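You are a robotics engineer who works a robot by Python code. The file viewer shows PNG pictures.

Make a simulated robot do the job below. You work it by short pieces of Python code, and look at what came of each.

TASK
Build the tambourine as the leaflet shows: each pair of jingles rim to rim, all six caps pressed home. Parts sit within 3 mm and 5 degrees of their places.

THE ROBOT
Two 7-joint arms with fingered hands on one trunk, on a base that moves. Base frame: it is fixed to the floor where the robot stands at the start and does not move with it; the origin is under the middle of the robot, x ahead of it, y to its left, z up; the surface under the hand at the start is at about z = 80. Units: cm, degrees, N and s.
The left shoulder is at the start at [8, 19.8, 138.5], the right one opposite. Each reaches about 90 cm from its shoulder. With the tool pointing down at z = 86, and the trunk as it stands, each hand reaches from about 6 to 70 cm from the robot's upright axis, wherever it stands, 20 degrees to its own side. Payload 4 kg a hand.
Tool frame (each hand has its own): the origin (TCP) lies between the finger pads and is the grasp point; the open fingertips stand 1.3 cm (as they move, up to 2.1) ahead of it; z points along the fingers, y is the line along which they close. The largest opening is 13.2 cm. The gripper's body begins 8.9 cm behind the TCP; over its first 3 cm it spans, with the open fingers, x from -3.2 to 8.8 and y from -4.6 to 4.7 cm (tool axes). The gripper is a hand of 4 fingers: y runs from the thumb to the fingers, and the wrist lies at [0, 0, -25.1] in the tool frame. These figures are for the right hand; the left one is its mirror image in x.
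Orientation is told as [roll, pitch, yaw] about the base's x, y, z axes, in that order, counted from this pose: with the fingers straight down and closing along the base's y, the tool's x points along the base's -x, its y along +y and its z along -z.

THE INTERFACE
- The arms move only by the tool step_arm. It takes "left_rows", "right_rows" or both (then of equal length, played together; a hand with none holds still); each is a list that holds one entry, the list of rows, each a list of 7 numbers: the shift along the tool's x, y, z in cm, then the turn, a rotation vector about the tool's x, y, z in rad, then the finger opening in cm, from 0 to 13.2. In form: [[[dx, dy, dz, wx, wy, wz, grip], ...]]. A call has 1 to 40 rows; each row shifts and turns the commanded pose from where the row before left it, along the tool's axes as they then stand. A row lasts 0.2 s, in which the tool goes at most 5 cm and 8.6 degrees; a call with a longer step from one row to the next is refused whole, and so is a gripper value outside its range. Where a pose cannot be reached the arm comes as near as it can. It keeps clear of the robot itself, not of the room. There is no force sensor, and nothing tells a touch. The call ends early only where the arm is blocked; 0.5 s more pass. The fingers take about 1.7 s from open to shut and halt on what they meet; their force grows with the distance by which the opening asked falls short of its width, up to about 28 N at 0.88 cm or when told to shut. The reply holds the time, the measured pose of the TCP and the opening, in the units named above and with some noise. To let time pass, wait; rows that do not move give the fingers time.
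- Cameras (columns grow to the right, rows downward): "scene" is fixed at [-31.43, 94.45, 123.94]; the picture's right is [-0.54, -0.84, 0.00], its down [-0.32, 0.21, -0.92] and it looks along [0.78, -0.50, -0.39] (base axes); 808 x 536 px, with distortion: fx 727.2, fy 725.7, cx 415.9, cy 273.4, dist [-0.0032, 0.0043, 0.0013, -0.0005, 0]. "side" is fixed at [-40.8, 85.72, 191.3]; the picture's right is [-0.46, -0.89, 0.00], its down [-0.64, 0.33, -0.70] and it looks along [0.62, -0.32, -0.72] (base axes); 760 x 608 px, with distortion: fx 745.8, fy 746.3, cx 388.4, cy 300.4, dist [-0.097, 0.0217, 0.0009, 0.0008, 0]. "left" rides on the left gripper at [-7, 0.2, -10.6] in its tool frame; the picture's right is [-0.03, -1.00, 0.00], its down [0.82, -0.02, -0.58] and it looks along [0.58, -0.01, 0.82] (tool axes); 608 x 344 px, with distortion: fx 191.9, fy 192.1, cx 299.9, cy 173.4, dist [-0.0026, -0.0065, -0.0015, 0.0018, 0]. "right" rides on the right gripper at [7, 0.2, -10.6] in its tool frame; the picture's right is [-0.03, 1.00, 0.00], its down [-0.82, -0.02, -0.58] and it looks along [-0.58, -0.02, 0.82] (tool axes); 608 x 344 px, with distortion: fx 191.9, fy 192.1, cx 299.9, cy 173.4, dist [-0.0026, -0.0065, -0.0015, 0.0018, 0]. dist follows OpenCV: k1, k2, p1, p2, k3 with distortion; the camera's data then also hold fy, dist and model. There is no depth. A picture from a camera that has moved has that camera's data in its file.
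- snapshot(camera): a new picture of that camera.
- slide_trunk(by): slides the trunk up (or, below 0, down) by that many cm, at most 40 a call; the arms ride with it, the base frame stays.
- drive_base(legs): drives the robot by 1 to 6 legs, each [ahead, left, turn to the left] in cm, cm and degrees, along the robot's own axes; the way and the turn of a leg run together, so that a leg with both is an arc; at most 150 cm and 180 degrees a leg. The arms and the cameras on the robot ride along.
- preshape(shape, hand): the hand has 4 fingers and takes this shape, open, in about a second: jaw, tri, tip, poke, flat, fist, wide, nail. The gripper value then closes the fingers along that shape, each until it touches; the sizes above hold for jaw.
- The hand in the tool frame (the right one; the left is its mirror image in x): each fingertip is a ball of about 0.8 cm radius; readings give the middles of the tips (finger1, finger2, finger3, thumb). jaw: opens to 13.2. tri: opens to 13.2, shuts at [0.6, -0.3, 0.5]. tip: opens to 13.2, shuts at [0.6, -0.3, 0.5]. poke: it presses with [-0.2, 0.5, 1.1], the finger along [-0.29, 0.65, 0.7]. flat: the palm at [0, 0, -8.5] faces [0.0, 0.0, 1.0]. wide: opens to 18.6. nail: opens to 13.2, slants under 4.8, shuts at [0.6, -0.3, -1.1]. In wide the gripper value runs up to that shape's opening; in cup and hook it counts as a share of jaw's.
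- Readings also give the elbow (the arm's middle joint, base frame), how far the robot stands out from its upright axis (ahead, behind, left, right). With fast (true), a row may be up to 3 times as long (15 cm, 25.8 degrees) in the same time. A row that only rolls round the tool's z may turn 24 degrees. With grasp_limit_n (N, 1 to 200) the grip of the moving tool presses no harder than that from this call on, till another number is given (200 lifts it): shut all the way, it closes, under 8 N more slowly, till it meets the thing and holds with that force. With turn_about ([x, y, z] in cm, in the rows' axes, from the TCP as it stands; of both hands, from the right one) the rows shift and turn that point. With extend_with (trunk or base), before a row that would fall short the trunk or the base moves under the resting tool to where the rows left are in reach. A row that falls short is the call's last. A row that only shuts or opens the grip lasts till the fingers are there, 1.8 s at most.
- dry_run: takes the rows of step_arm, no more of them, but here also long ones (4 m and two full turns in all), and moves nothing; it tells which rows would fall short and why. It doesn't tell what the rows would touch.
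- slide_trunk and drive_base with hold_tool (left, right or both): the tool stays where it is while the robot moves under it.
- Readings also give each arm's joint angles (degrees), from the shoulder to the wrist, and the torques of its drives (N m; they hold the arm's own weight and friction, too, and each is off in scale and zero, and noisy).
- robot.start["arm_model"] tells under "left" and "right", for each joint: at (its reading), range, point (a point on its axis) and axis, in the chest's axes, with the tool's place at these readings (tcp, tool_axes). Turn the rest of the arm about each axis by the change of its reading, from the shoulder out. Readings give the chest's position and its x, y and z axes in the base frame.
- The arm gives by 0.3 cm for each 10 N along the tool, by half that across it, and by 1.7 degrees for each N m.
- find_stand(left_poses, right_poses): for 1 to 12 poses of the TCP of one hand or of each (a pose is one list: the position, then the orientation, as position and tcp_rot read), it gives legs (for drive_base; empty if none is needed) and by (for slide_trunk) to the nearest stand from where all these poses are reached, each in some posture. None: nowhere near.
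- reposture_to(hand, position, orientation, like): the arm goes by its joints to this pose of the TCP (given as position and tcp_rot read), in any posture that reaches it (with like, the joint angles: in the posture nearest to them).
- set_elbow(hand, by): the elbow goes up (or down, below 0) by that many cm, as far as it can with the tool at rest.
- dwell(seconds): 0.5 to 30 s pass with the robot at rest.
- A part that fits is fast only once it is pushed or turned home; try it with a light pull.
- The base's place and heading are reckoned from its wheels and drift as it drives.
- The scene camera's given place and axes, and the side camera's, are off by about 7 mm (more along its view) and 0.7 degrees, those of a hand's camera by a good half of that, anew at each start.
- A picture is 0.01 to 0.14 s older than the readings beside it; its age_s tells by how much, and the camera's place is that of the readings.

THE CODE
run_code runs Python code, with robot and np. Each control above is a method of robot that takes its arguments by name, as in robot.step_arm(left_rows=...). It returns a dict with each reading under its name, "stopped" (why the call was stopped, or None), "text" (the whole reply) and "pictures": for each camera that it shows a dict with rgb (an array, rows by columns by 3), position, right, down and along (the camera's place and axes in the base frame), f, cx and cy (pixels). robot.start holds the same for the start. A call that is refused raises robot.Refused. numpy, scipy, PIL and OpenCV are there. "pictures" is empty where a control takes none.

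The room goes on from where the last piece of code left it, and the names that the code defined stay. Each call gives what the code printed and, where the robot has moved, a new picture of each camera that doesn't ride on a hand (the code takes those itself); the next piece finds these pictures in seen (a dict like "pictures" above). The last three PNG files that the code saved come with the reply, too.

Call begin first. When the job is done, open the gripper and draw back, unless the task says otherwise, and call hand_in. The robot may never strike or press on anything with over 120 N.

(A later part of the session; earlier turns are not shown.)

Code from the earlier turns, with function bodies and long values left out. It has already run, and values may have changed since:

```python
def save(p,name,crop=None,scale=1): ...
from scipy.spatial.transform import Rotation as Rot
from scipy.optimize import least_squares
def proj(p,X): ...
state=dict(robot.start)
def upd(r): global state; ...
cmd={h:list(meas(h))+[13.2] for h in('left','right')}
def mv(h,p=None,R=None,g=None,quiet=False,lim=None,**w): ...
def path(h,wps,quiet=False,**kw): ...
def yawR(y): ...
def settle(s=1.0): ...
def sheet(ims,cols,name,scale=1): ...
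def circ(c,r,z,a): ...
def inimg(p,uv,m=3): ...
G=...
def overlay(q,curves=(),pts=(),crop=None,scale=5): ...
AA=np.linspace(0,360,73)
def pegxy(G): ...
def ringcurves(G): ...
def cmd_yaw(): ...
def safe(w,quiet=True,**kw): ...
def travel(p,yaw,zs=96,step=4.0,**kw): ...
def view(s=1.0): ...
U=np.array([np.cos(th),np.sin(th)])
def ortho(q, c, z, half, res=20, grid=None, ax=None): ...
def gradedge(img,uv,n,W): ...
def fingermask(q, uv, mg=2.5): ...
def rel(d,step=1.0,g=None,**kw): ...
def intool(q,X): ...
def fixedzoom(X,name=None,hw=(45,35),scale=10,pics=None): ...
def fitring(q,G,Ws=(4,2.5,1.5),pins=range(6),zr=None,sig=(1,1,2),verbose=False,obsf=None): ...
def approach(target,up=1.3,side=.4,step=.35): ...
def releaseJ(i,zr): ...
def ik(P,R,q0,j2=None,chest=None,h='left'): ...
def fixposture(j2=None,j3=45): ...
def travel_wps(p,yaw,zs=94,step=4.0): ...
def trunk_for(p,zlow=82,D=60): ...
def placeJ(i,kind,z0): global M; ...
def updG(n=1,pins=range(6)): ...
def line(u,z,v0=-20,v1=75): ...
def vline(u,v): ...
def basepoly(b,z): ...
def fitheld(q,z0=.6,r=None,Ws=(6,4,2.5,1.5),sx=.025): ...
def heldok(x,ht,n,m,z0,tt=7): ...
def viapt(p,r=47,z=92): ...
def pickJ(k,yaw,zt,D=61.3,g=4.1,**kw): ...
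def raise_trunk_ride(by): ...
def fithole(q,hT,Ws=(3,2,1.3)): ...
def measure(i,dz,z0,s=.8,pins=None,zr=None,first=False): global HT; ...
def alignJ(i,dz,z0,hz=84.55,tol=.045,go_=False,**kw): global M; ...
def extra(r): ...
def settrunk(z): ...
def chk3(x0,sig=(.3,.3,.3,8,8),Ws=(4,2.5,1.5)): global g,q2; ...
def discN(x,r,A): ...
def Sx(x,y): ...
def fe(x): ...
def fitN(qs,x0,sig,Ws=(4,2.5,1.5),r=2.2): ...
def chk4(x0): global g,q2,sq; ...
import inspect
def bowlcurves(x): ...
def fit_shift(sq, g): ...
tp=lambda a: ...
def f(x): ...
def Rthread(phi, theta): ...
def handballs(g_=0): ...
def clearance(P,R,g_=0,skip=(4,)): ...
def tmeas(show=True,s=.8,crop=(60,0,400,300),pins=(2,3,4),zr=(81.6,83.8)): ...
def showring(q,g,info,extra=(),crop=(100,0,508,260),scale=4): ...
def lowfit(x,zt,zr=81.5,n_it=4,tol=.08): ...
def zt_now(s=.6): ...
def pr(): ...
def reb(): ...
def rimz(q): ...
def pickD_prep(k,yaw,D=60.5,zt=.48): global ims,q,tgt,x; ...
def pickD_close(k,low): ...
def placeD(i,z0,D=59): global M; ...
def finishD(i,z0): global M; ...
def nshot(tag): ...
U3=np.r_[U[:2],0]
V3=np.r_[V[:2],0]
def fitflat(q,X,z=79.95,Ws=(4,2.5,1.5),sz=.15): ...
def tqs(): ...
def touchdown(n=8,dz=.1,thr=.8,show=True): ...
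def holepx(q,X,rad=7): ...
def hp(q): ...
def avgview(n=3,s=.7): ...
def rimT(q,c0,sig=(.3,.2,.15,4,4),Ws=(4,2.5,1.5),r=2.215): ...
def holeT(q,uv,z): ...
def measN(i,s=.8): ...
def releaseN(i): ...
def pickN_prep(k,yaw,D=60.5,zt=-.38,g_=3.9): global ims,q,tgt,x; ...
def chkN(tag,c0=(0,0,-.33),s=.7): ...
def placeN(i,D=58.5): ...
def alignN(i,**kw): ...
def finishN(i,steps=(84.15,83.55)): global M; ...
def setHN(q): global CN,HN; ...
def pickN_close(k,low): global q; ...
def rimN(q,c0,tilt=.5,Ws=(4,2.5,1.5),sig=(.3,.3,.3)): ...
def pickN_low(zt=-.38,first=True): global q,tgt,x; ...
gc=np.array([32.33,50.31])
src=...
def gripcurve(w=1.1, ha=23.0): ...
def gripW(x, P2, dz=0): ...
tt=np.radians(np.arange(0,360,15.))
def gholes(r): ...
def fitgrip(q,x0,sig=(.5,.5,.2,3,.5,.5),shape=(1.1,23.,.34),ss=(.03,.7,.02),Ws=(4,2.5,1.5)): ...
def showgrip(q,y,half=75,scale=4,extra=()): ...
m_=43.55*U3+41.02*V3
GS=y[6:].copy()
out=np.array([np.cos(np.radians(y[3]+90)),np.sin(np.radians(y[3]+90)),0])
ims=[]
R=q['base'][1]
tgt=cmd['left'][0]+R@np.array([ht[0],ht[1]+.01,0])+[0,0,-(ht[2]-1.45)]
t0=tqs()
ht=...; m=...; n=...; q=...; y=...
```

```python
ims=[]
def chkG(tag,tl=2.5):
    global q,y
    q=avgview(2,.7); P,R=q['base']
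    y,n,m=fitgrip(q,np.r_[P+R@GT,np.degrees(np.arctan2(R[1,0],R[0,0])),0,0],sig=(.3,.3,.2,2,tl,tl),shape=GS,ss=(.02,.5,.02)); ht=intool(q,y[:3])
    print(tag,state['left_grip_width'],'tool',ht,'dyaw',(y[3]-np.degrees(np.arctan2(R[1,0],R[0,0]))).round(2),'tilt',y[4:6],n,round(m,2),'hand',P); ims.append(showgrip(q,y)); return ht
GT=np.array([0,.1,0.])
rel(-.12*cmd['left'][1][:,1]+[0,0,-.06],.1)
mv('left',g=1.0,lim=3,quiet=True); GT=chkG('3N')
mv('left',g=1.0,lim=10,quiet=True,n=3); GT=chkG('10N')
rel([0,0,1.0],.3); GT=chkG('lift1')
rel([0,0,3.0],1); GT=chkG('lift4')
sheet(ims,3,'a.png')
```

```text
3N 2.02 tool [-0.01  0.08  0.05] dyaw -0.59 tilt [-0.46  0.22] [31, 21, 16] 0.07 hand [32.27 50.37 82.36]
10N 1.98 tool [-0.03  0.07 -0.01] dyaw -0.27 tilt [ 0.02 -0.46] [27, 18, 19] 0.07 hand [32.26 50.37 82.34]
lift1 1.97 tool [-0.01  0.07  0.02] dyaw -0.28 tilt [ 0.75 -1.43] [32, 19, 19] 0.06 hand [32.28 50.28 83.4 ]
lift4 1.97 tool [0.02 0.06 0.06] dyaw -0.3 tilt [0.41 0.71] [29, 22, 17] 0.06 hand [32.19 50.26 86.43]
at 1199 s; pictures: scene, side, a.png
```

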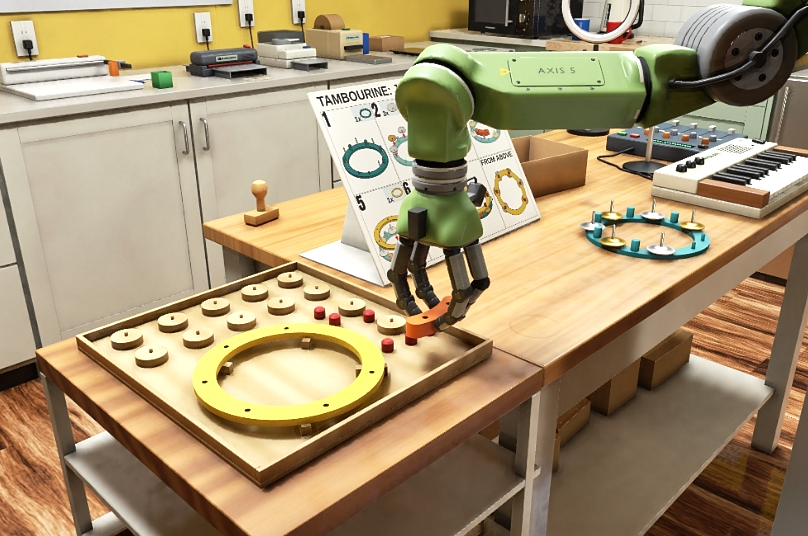

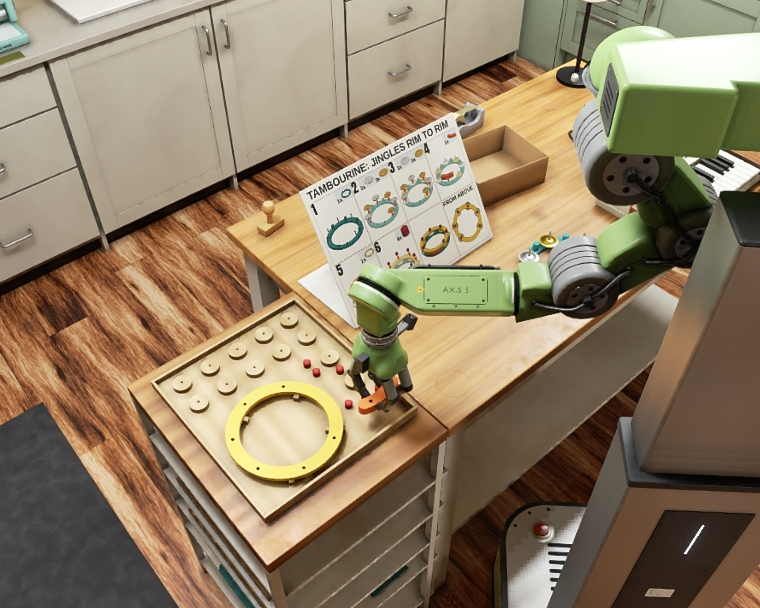

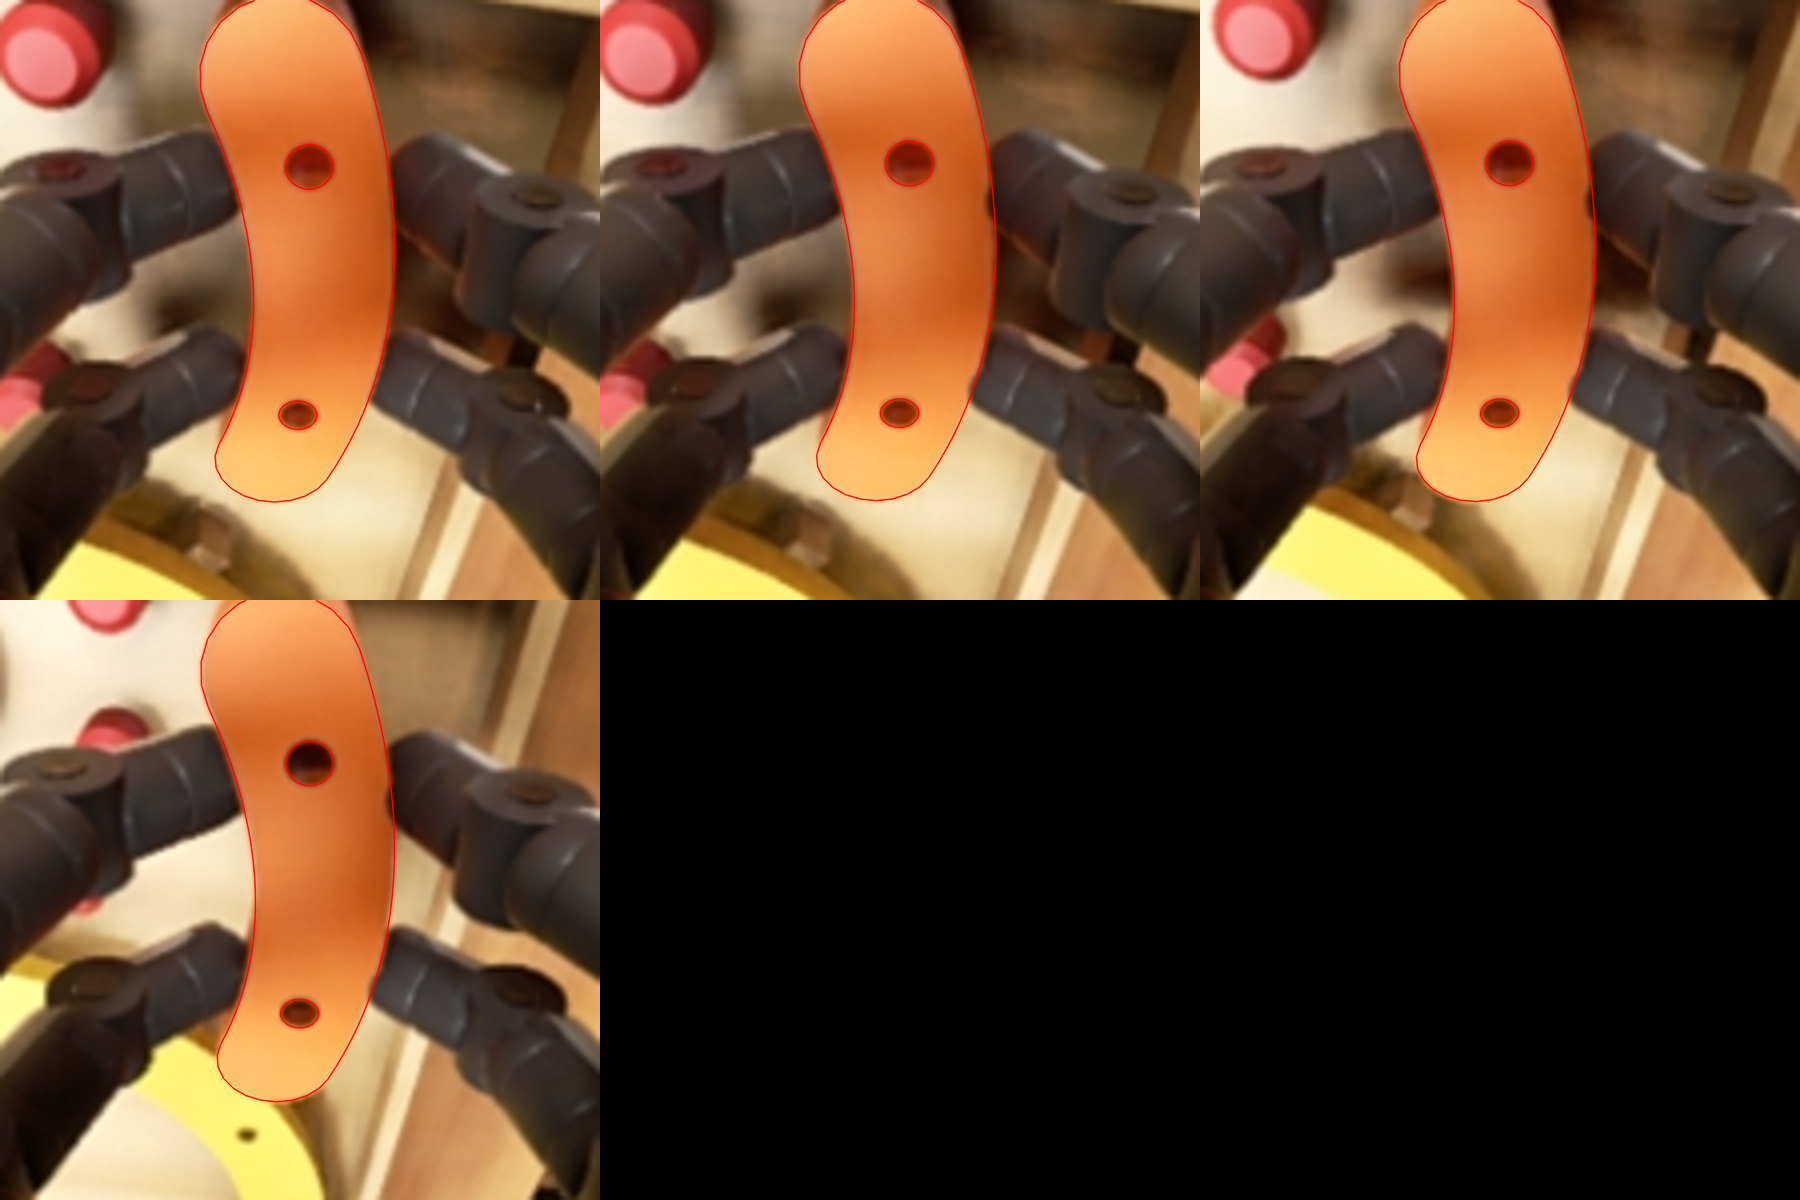

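```python
GT=np.array([-.01,.065,.02]); GY=-.29
path('left',[dict(p=[35.5,55,88.5],step=1.5)],quiet=True); reb()
pm=pegxy(G).mean(0); yaw=G['a']+90-180-GY
travel([*pm,88],yaw,zs=91,step=3); print(state['left_joint angles'])
def measG(s=.8,half=85):
    q=view(s); q2,g,info=fitring(q,G,zr=(82.3,83.9)); P,R=q2['base']; hy=np.degrees(np.arctan2(R[1,0],R[0,0]))
    y,n,m=fitgrip(q2,np.r_[P+R@GT,hy+GY,0,0],sig=(.2,.2,.1,1,1.5,1.5),shape=GS,ss=(.01,.3,.01))
    hb=P+R@(GT+[0,0,1.7]); d=pegxy(g).mean(0)-hb[:2]; da=g['a']+90-(hy+GY)
    print(' grip',intool(q2,y[:3]),(y[3]-hy).round(2),y[4:6],n,'| bottom z',hb[2].round(2),'d',d,'da',round(da,2),'| ring',info['x'][:4],info['n'],round(info['mad'],2),tqs())
    return dict(q=q2,g=g,h=hb,d=d,da=da,y=y,info=info,im=showgrip(q2,y,half=half,scale=3.5,extra=[(circ(p,.25,81.92,AA),2) for p in pegxy(g)]))
path('left',[dict(p=[*pm,85.6],step=1)],quiet=True); M=measG(); ims=[M['im']]
save(showring(M['q'],M['g'],M['info'],crop=(60,0,508,300),scale=3.3),'b.png')
mv('left',R=yawR(cmd_yaw()+M['da']),quiet=True)
tgt=cmd['left'][0]+np.r_[M['d'],82.35-M['h'][2]]
for it in range(6):
    approach(tgt,up=.9); M=measG()
    if np.linalg.norm(M['d'])<.04 and abs(M['da'])<.35: break
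    tgt=tgt+np.r_[M['d']*(.9 if it==0 else .6),(82.3-M['h'][2])*.7]
    if abs(M['da'])>.3: mv('left',R=yawR(cmd_yaw()+M['da']*.8),quiet=True)
ims.append(M['im']); sheet(ims,2,'a.png')
```

```text
[-22.2, -31.4, 84.6, 38.6, 36.6, -111.9, 110.1]
 grip [-0.    0.11  0.17] 0.52 [-2.5  0.8] [22, 2, 2] | bottom z 84.03 d [-0.2   0.19] da -0.07 | ring [ 0.02 -0.08  0.06  0.02] {'Riw': 16, 'pin': 14, 'Roo': 9, 'Rio': 7} 0.1 [ 8.97 13.9   5.39]
 grip [-0.04  0.12  0.07] -0.46 [-1.25 -0.37] [13, 5, 2] | bottom z 82.35 d [-0.01 -0.04] da -0.16 | ring [-0.05 -0.02  0.01  0.09] {'Riw': 19, 'pin': 9, 'Roo': 8, 'Rio': 7} 0.09 [ 9.05 13.72  5.41]
at 1215 s; pictures: scene, side, b.png, a.png
```

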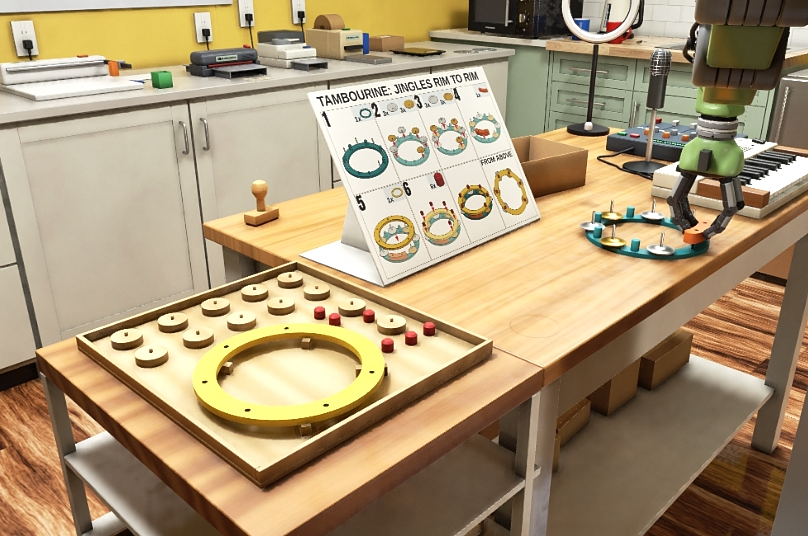

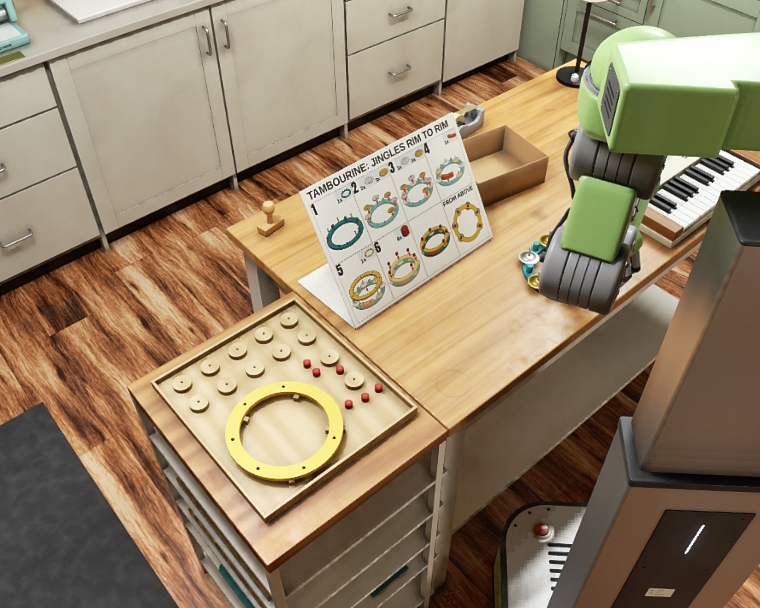

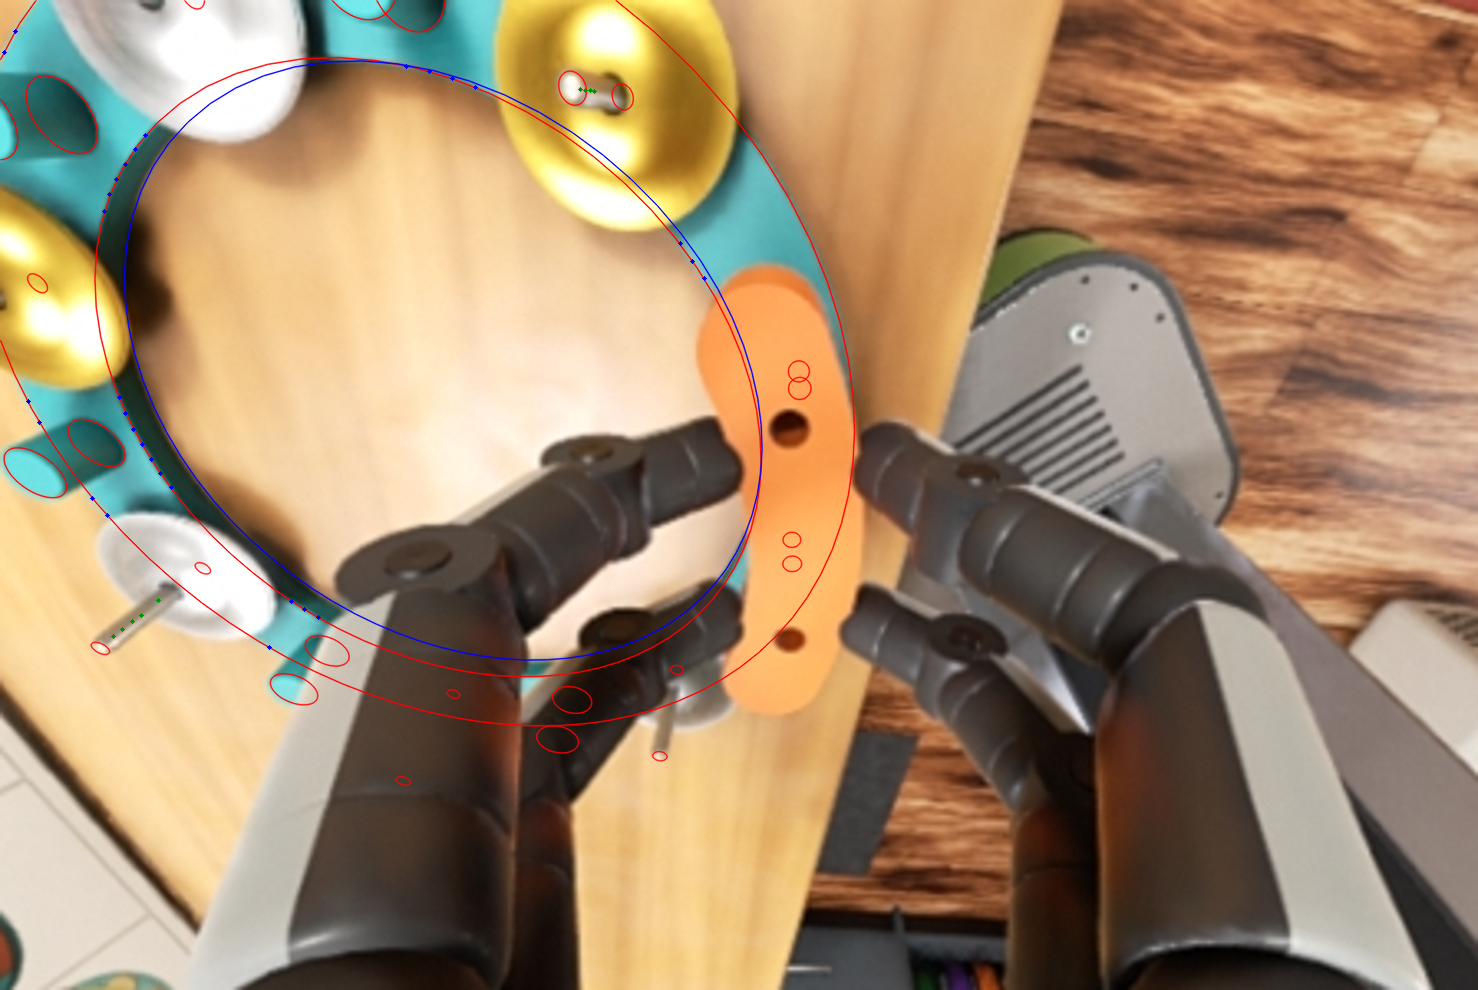

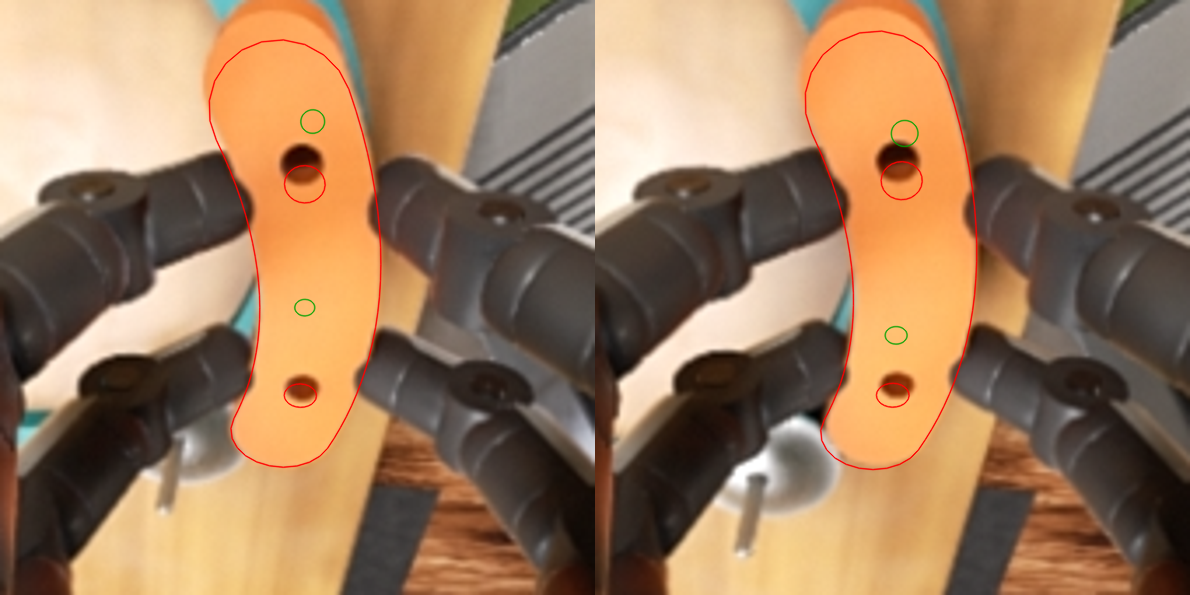

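```python
q2=M['q']; P,R=q2['base']; hy=np.degrees(np.arctan2(R[1,0],R[0,0])); ims=[]
for z_ in (.3,.5,.7):
    y,n,m=fitgrip(q2,np.r_[P+R@np.array([-.05,.065,z_]),hy+GY,0,0],sig=(.4,.3,.4,2,4,4),shape=GS,ss=(.01,.3,.01),Ws=(6,4,2.5,1.5))
    hb=gripW(y,np.array([[-2.37,0],[2.37,0]]),-1.7)
    print(intool(q2,y[:3]),(y[3]-hy).round(2),y[4:6],n,round(m,2),'bottom holes',hb,'pegs',pegxy(M['g']))
    ims.append(showgrip(q2,y,half=95,scale=3.3))
sheet(ims,3,'a.png'); print(state['left_fingertips'],state['left_grip_width'])
fixedzoom(np.r_[pm,82],'b.png',hw=(35,25),scale=12,pics=seen)
```

```text
[-0.28  0.11  0.17] 1.31 [0.31 0.78] [28, 22, 20] 0.07 bottom holes [[40.75 -9.54 82.18]
 [39.   -5.13 82.23]] pegs [[38.94 -4.91]
 [40.56 -9.37]]
[-0.28  0.11  0.17] 1.31 [0.39 0.75] [27, 23, 20] 0.08 bottom holes [[40.75 -9.53 82.17]
 [39.   -5.13 82.22]] pegs [[38.94 -4.91]
 [40.56 -9.37]]
[-0.27  0.11  0.18] 1.31 [0.37 0.64] [26, 19, 22] 0.06 bottom holes [[40.75 -9.53 82.16]
 [39.   -5.13 82.21]] pegs [[38.94 -4.91]
 [40.56 -9.37]]
[[-1.89, 1.63, 0.47], [1.84, 1.65, 0.43], [1.8, -1.63, 0.54], [-1.84, -1.71, 0.49]] 1.97
at 1215 s; pictures: a.png, b.png
```

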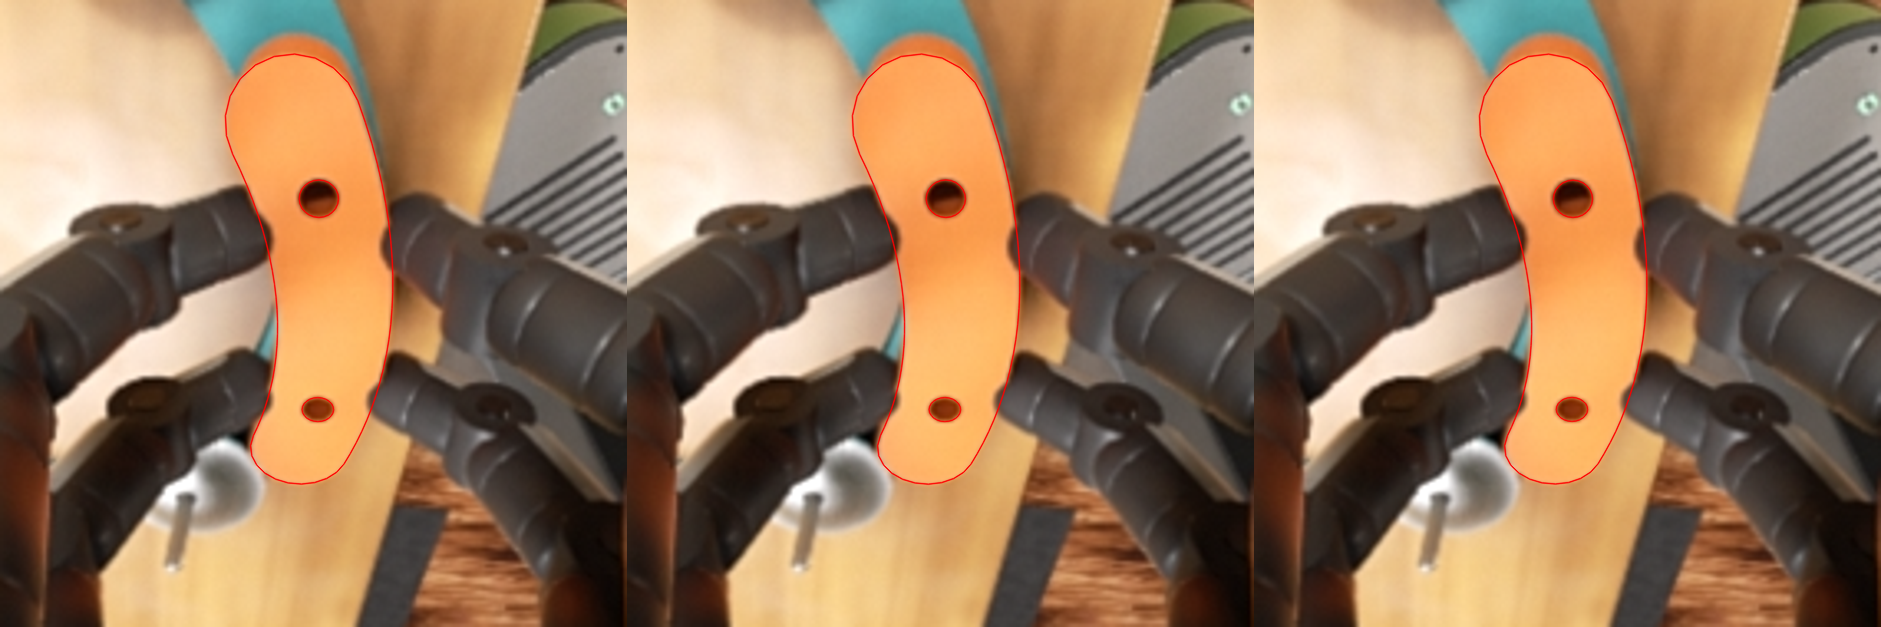

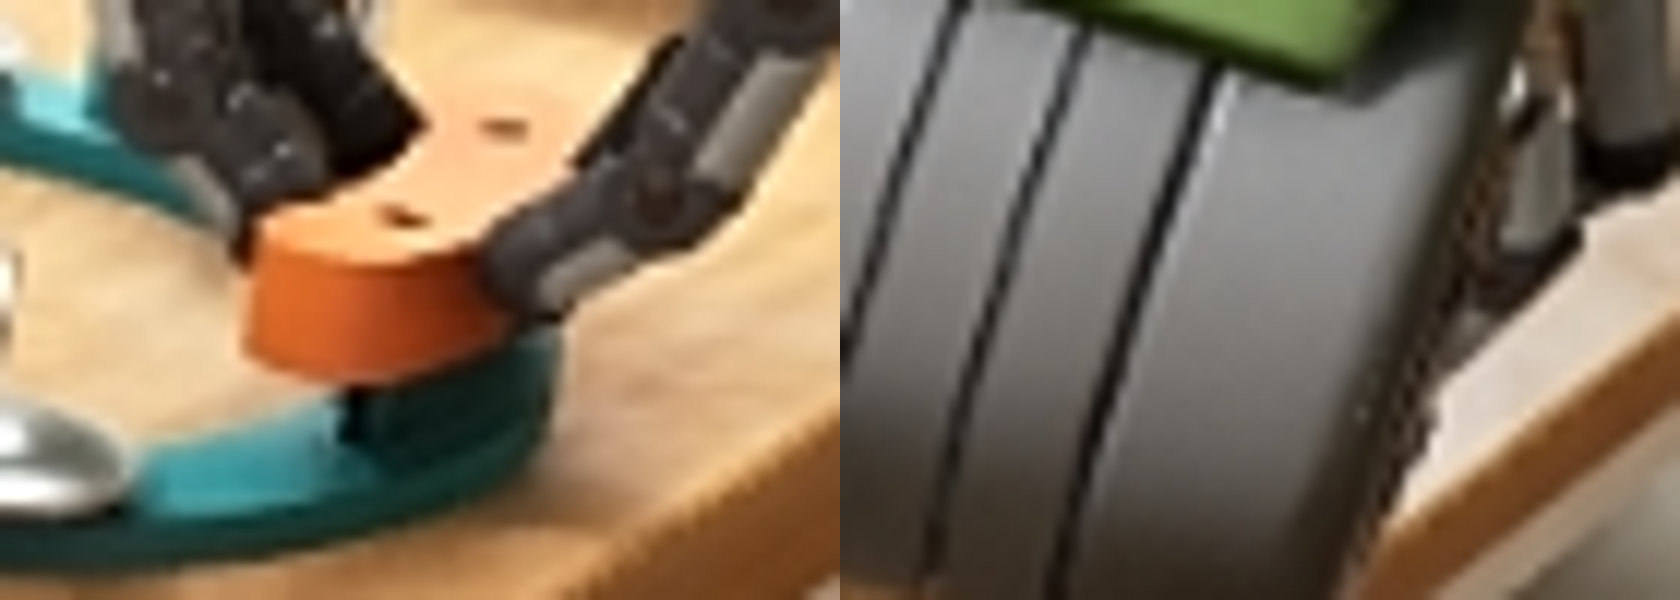

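```python
GT=np.array([-.28,.11,.17]); GY=1.31
def measG(s=.7,half=85):
    global GT,GY
    q=view(s); q2,g,info=fitring(q,G,zr=(82.3,83.9)); P,R=q2['base']; hy=np.degrees(np.arctan2(R[1,0],R[0,0]))
    y,n,m=fitgrip(q2,np.r_[P+R@GT,hy+GY,0,0],sig=(.3,.2,.15,1.5,1,1),shape=GS,ss=(.01,.3,.01),Ws=(5,3,2,1.5))
    if n[1]>10 and n[2]>10: GT=(GT+intool(q2,y[:3]))/2; GY=(GY+y[3]-hy)/2
    hb=P+R@(GT+[0,0,1.7]); d=pegxy(g).mean(0)-hb[:2]; da=g['a']+90-(hy+GY)
    print(' grip',intool(q2,y[:3]),(y[3]-hy).round(2),y[4:6],n,'| bottom z',hb[2].round(2),'d',d,'da',round(da,2),'| ring',info['x'][:4],round(info['mad'],2),tqs())
    return dict(q=q2,g=g,h=hb,d=d,da=da,y=y,info=info,im=showgrip(q2,y,half=half,scale=3.5,extra=[(circ(p,.25,81.92,AA),2) for p in pegxy(g)]))
M=measG(.5)
rel([0,0,.5],.25)
mv('left',R=yawR(cmd_yaw()+M['da']),quiet=True); M=measG(.6)
tgt=cmd['left'][0]+np.r_[M['d'],82.25-M['h'][2]]
for it in range(6):
    approach(tgt,up=.8,side=.3); M=measG()
    if np.linalg.norm(M['d'])<.045 and abs(M['da'])<.5: break
    tgt=tgt+np.r_[M['d']*(.8 if it==0 else .6),(82.25-M['h'][2])*.7]
    if abs(M['da'])>.4: mv('left',R=yawR(cmd_yaw()+M['da']*.8),quiet=True)
save(M['im'],'a.png')
```

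```text
grip [-0.29  0.11  0.16] 1.31 [0.4  0.39] [25, 21, 20] | bottom z 82.21 d [-0.15  0.22] da -1.82 | ring [-0.06 -0.01 -0.05  0.09] 0.05 [ 9.13 13.69  5.39]
 grip [-0.29  0.11  0.16] 1.26 [0.32 0.4 ] [29, 18, 19] | bottom z 82.84 d [-0.11  0.18] da 0.38 | ring [-0.01 -0.04  0.09  0.  ] 0.09 [ 8.83 13.81  5.3 ]
 grip [-0.29  0.11  0.15] 1.23 [0.3  0.51] [27, 20, 18] | bottom z 82.2 d [ 0.06 -0.09] da 0.22 | ring [ 0.05 -0.07 -0.09  0.09] 0.09 [ 8.78 13.7   5.33]
 grip [-0.29  0.09  0.18] 1.42 [0.27 0.32] [25, 17, 21] | bottom z 82.14 d [-0.03  0.01] da 0.24 | ring [ 0.04 -0.1   0.02  0.09] 0.07 [ 8.99 13.67  5.28]
at 1222 s; pictures: scene, side, a.png
```

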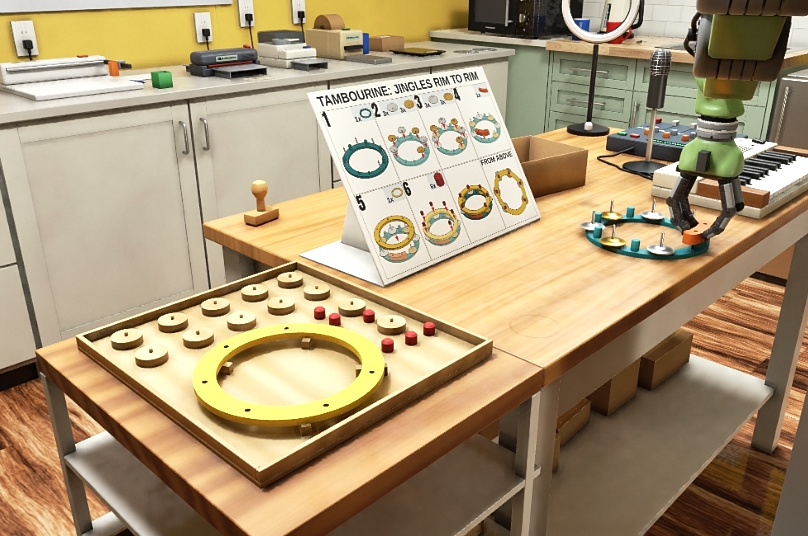

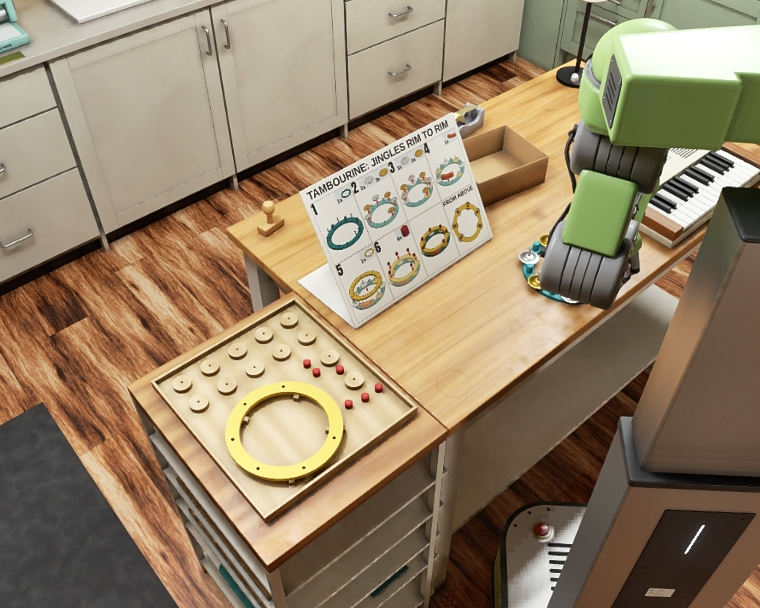

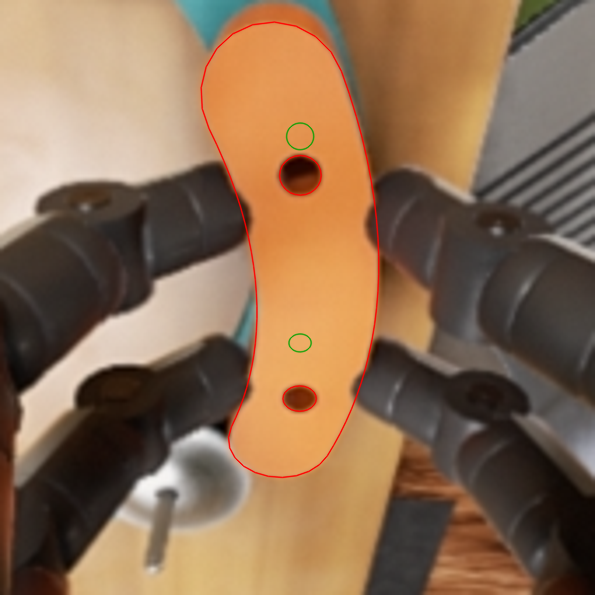

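```python
ims=[]; t0=tqs()
for hz in (81.75,81.45,81.0,80.8):
    rel([0,0,hz-M['h'][2]],.12); M=measG(.5); ims.append(M['im'])
    if (tqs()-t0)[1:].sum()<-1.0: print('contact'); break
sheet(ims,4,'a.png',scale=.8); fixedzoom(np.r_[pm,82],'b.png',hw=(35,25),scale=12)
```

```text
grip [-0.28  0.09  0.19] 1.41 [0.47 0.29] [24, 20, 19] | bottom z 81.75 d [-0.02  0.07] da 0.02 | ring [ 0.02  0.   -0.15  0.09] 0.07 [ 9.   13.69  5.27]
 grip [-0.29  0.09  0.19] 1.4 [0.43 0.23] [27, 20, 20] | bottom z 81.45 d [0.02 0.01] da 0.18 | ring [-0.04 -0.1  -0.02  0.11] 0.08 [ 9.12 13.66  5.27]
 grip [-0.3   0.1   0.17] 1.5 [0.51 0.05] [29, 19, 23] | bottom z 81.04 d [0.01 0.03] da 0.08 | ring [-0.   -0.02 -0.01  0.1 ] 0.07 [ 9.21 13.55  5.27]
 grip [-0.3   0.1   0.17] 1.42 [0.32 0.09] [30, 19, 19] | bottom z 80.88 d [0.02 0.02] da 0.14 | ring [-0.05 -0.05  0.02  0.1 ] 0.06 [ 8.52 13.19  5.16]
at 1227 s; pictures: scene, side, a.png, b.png
```

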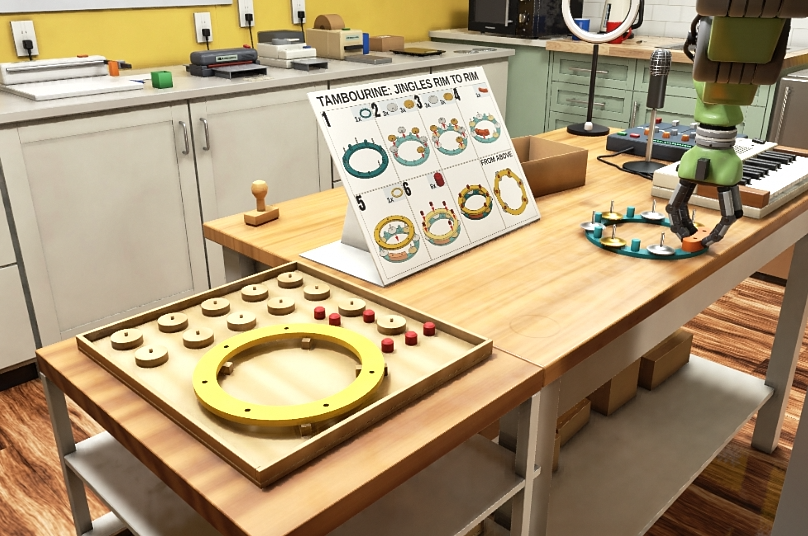

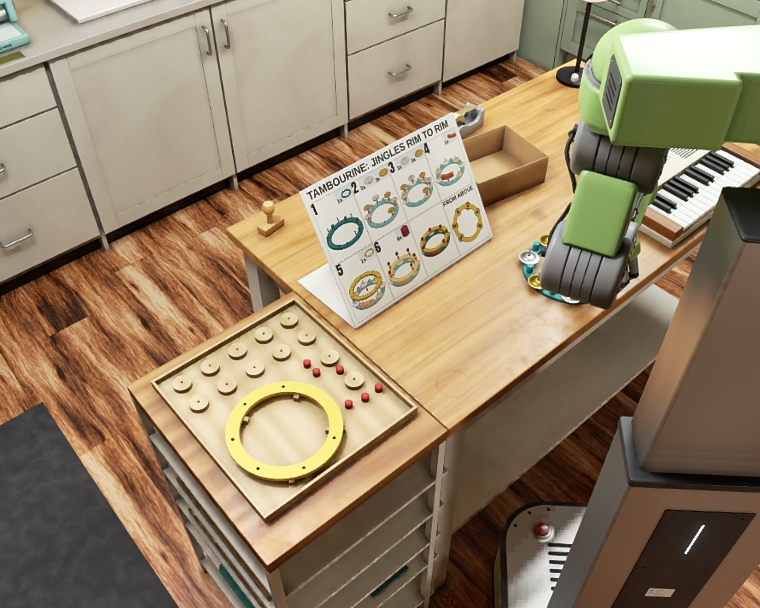

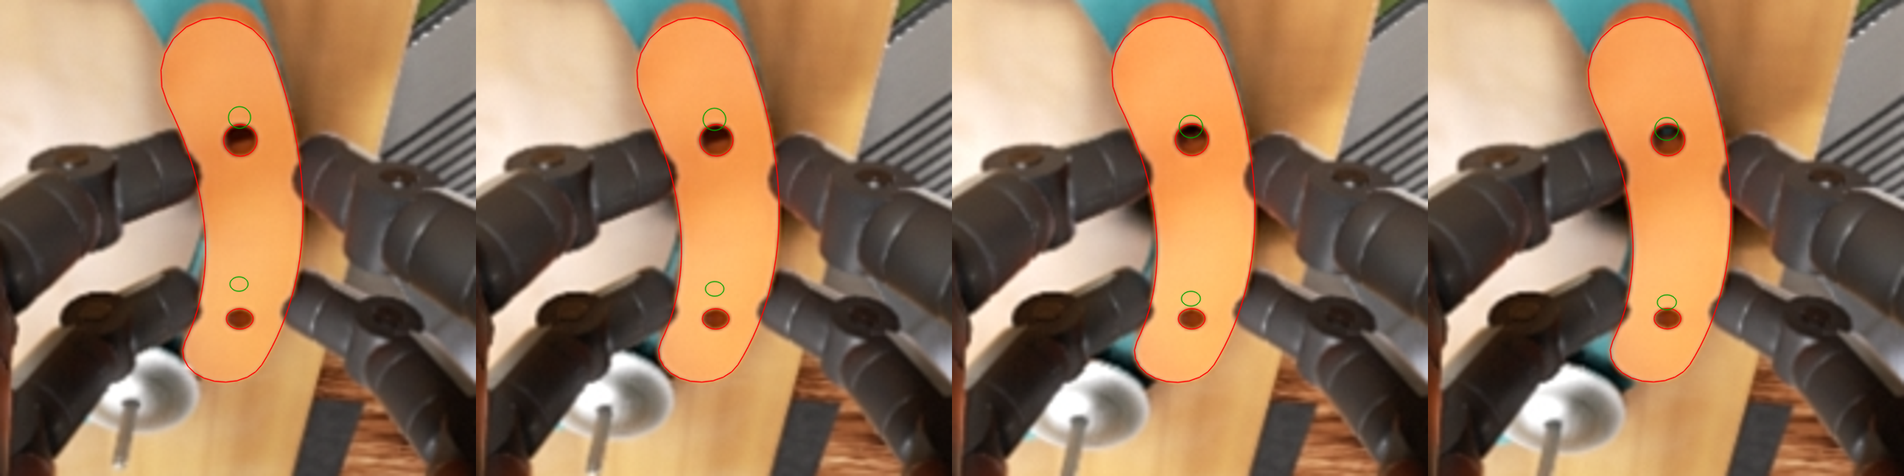

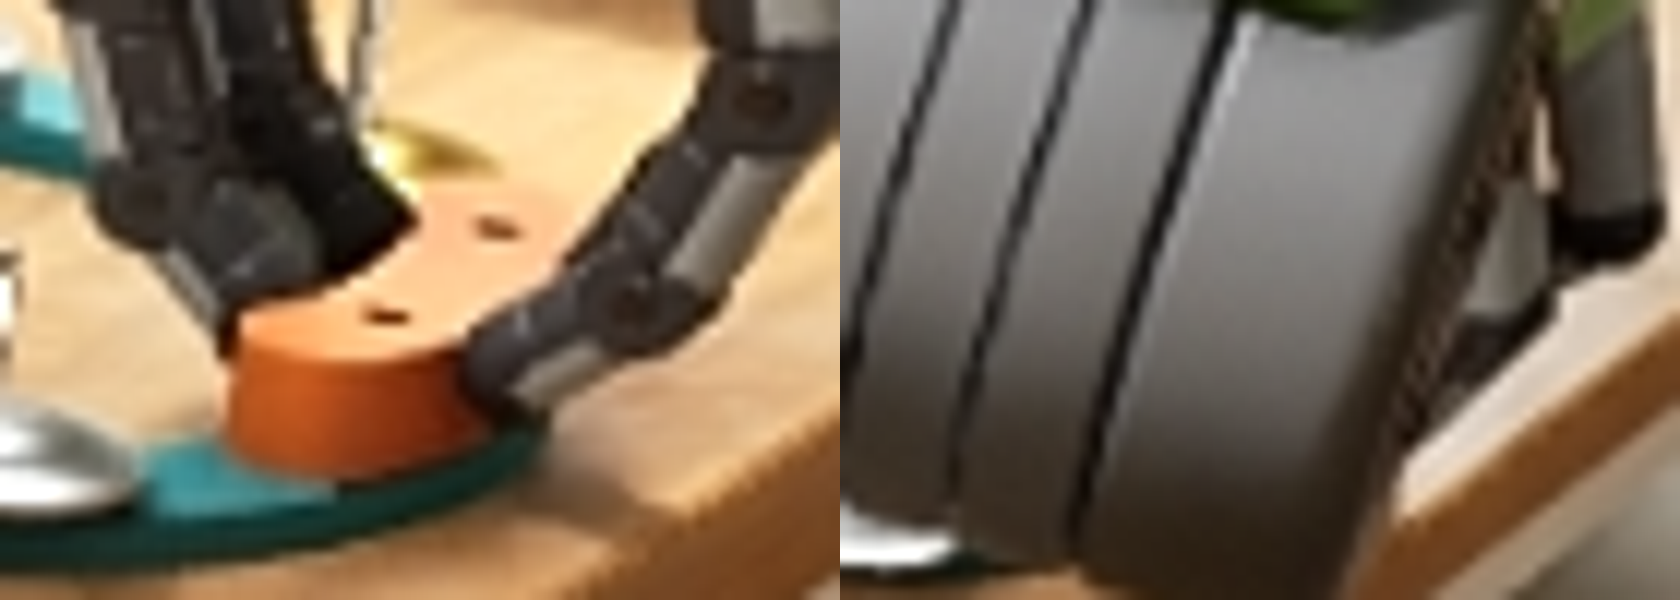

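```python
ims=[]
for dz in (.15,.15):
    rel([0,0,-dz],.08); M=measG(.5)
mv('left',g=3.6,quiet=True); settle(.5); rel([0,0,.3],.3); rel([0,0,3.5],1)
q=avgview(2,.8); q2,g,info=fitring(q,G,zr=(82.3,83.9),verbose=True)
y,n,m=fitgrip(q2,np.r_[pegxy(g).mean(0),82.42,g['a']+90,0,0],sig=(.3,.3,.3,2,2,2),shape=GS,ss=(.01,.3,.01)); print(y[:2]-pegxy(g).mean(0),y[2],y[3]-g['a']-90,y[4:6],n,m)
save(showgrip(q2,y,half=85,scale=4.5,extra=ringcurves(g)),'a.png'); fixedzoom(np.r_[pm,82],'b.png',hw=(35,25),scale=12)
```

```text
grip [-0.3   0.09  0.14] 1.46 [-0.03 -0.09] [29, 21, 20] | bottom z 80.82 d [-0.05  0.1 ] da 0.07 | ring [-0.02 -0.02 -0.04  0.07] 0.06 [ 7.57 11.6   4.31]
 grip [-0.3   0.09  0.13] 1.56 [ 0.15 -0.56] [29, 22, 22] | bottom z 80.8 d [-0.05  0.11] da -0.06 | ring [-0.03 -0.03 -0.12  0.04] 0.05 [ 6.51 10.27  3.62]
ring [ 0.06 -0.09  0.12  0.04 -0.05 -0.05] sd [0.01 0.01 0.09 0.02 0.06 0.07] {'Riw': 13, 'pin': 16, 'Roo': 9, 'Rio': 4} 0.086
[-0.04 -0.  ] 82.49989513572582 0.09957661516033056 [ 0.48 -0.33] [36, 18, 21] 0.06920857012065545
at 1234 s; pictures: scene, side, a.png, b.png
```

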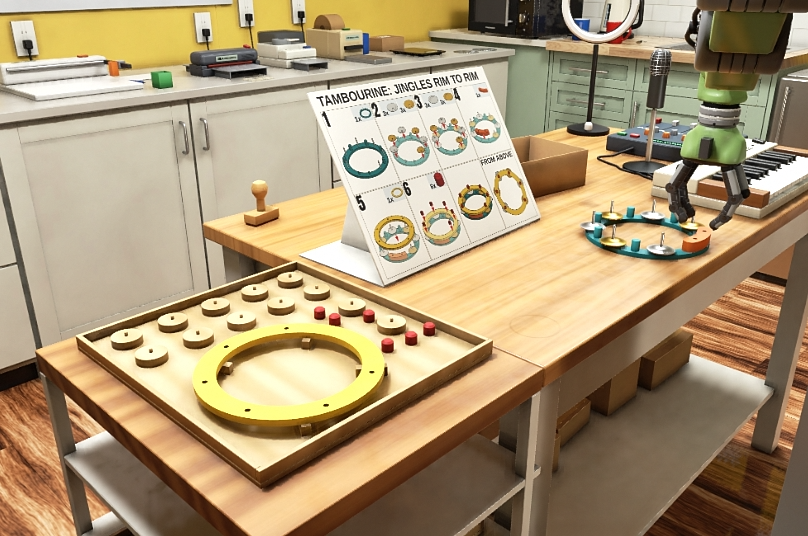

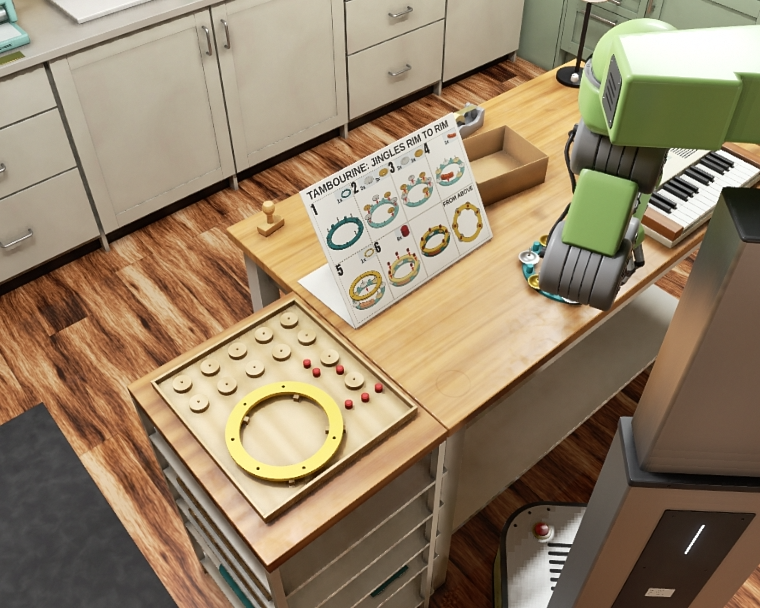

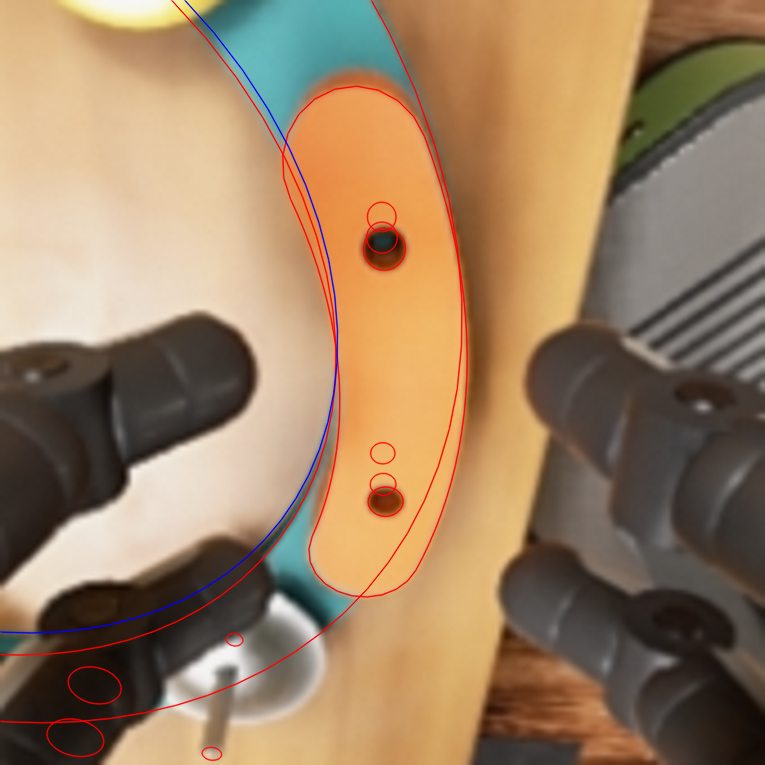

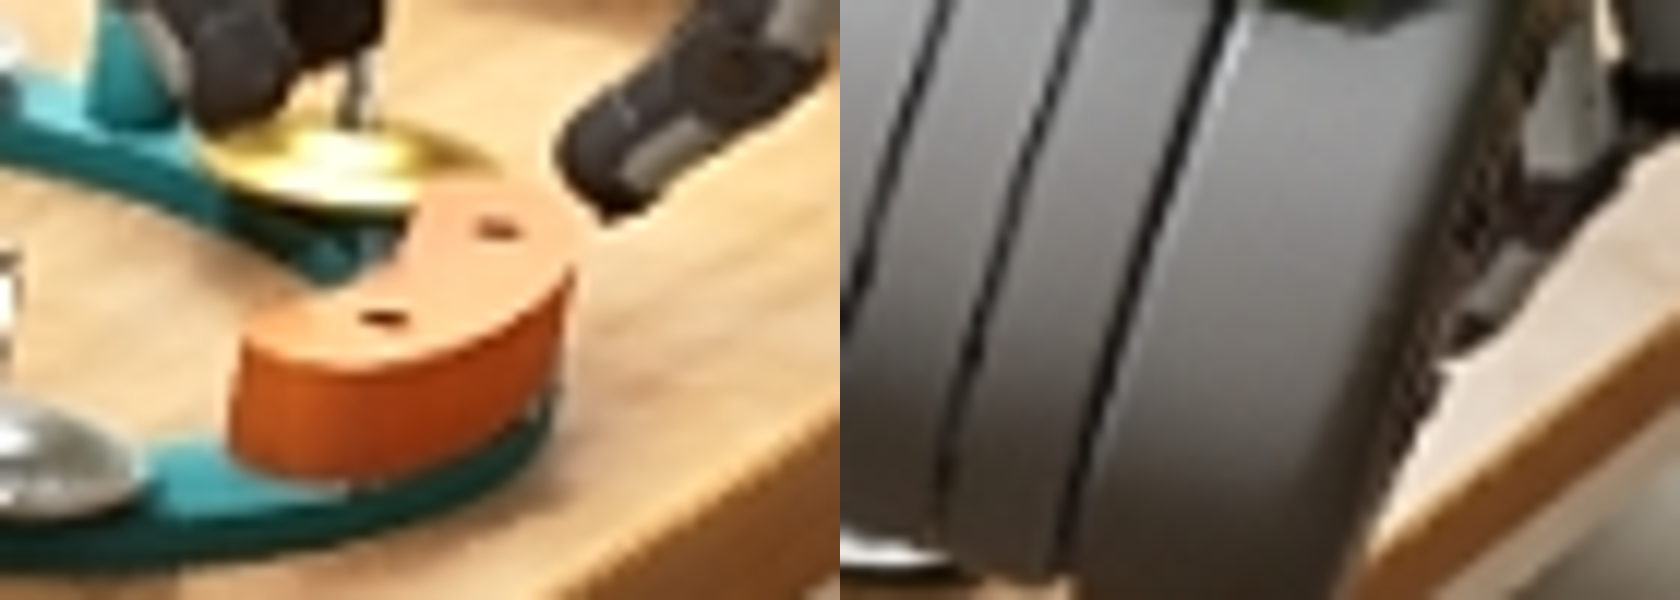

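```python
G['c']=np.array([48.14,-4.15]); G['a']=19.98
rel([0,0,3],2); mv('left',g=13.2,quiet=True); reb()
yc=np.array([35.7,67.6]); YQ=[]
travel([38,60,93],-75,zs=94,step=3)
for p,yw in (([35.5,68.5,90],-75),([37.5,66,90],-20),([38,59,89],15)):
    safe([dict(p=p,R=yawR(yw),step=2)]); YQ.append(avgview(2,.9)); print(state['left_joint angles'])
sheet([v['rgb'] for v in YQ],2,'a.png',scale=1.6); save(ortho(YQ[0],[*yc,0],82.42,13,res=36,grid=2),'b.png')
```

```text
[99.8, 8.1, 51.2, 35.5, 38.9, -116.6, -14.7]
[96.4, 1.7, 61.7, 29.4, 37.5, -113.8, 42.1]
[91.8, -17.5, 76.3, 32.2, 36.1, -111.3, 80.5]
at 1254 s; pictures: scene, side, a.png, b.png
```

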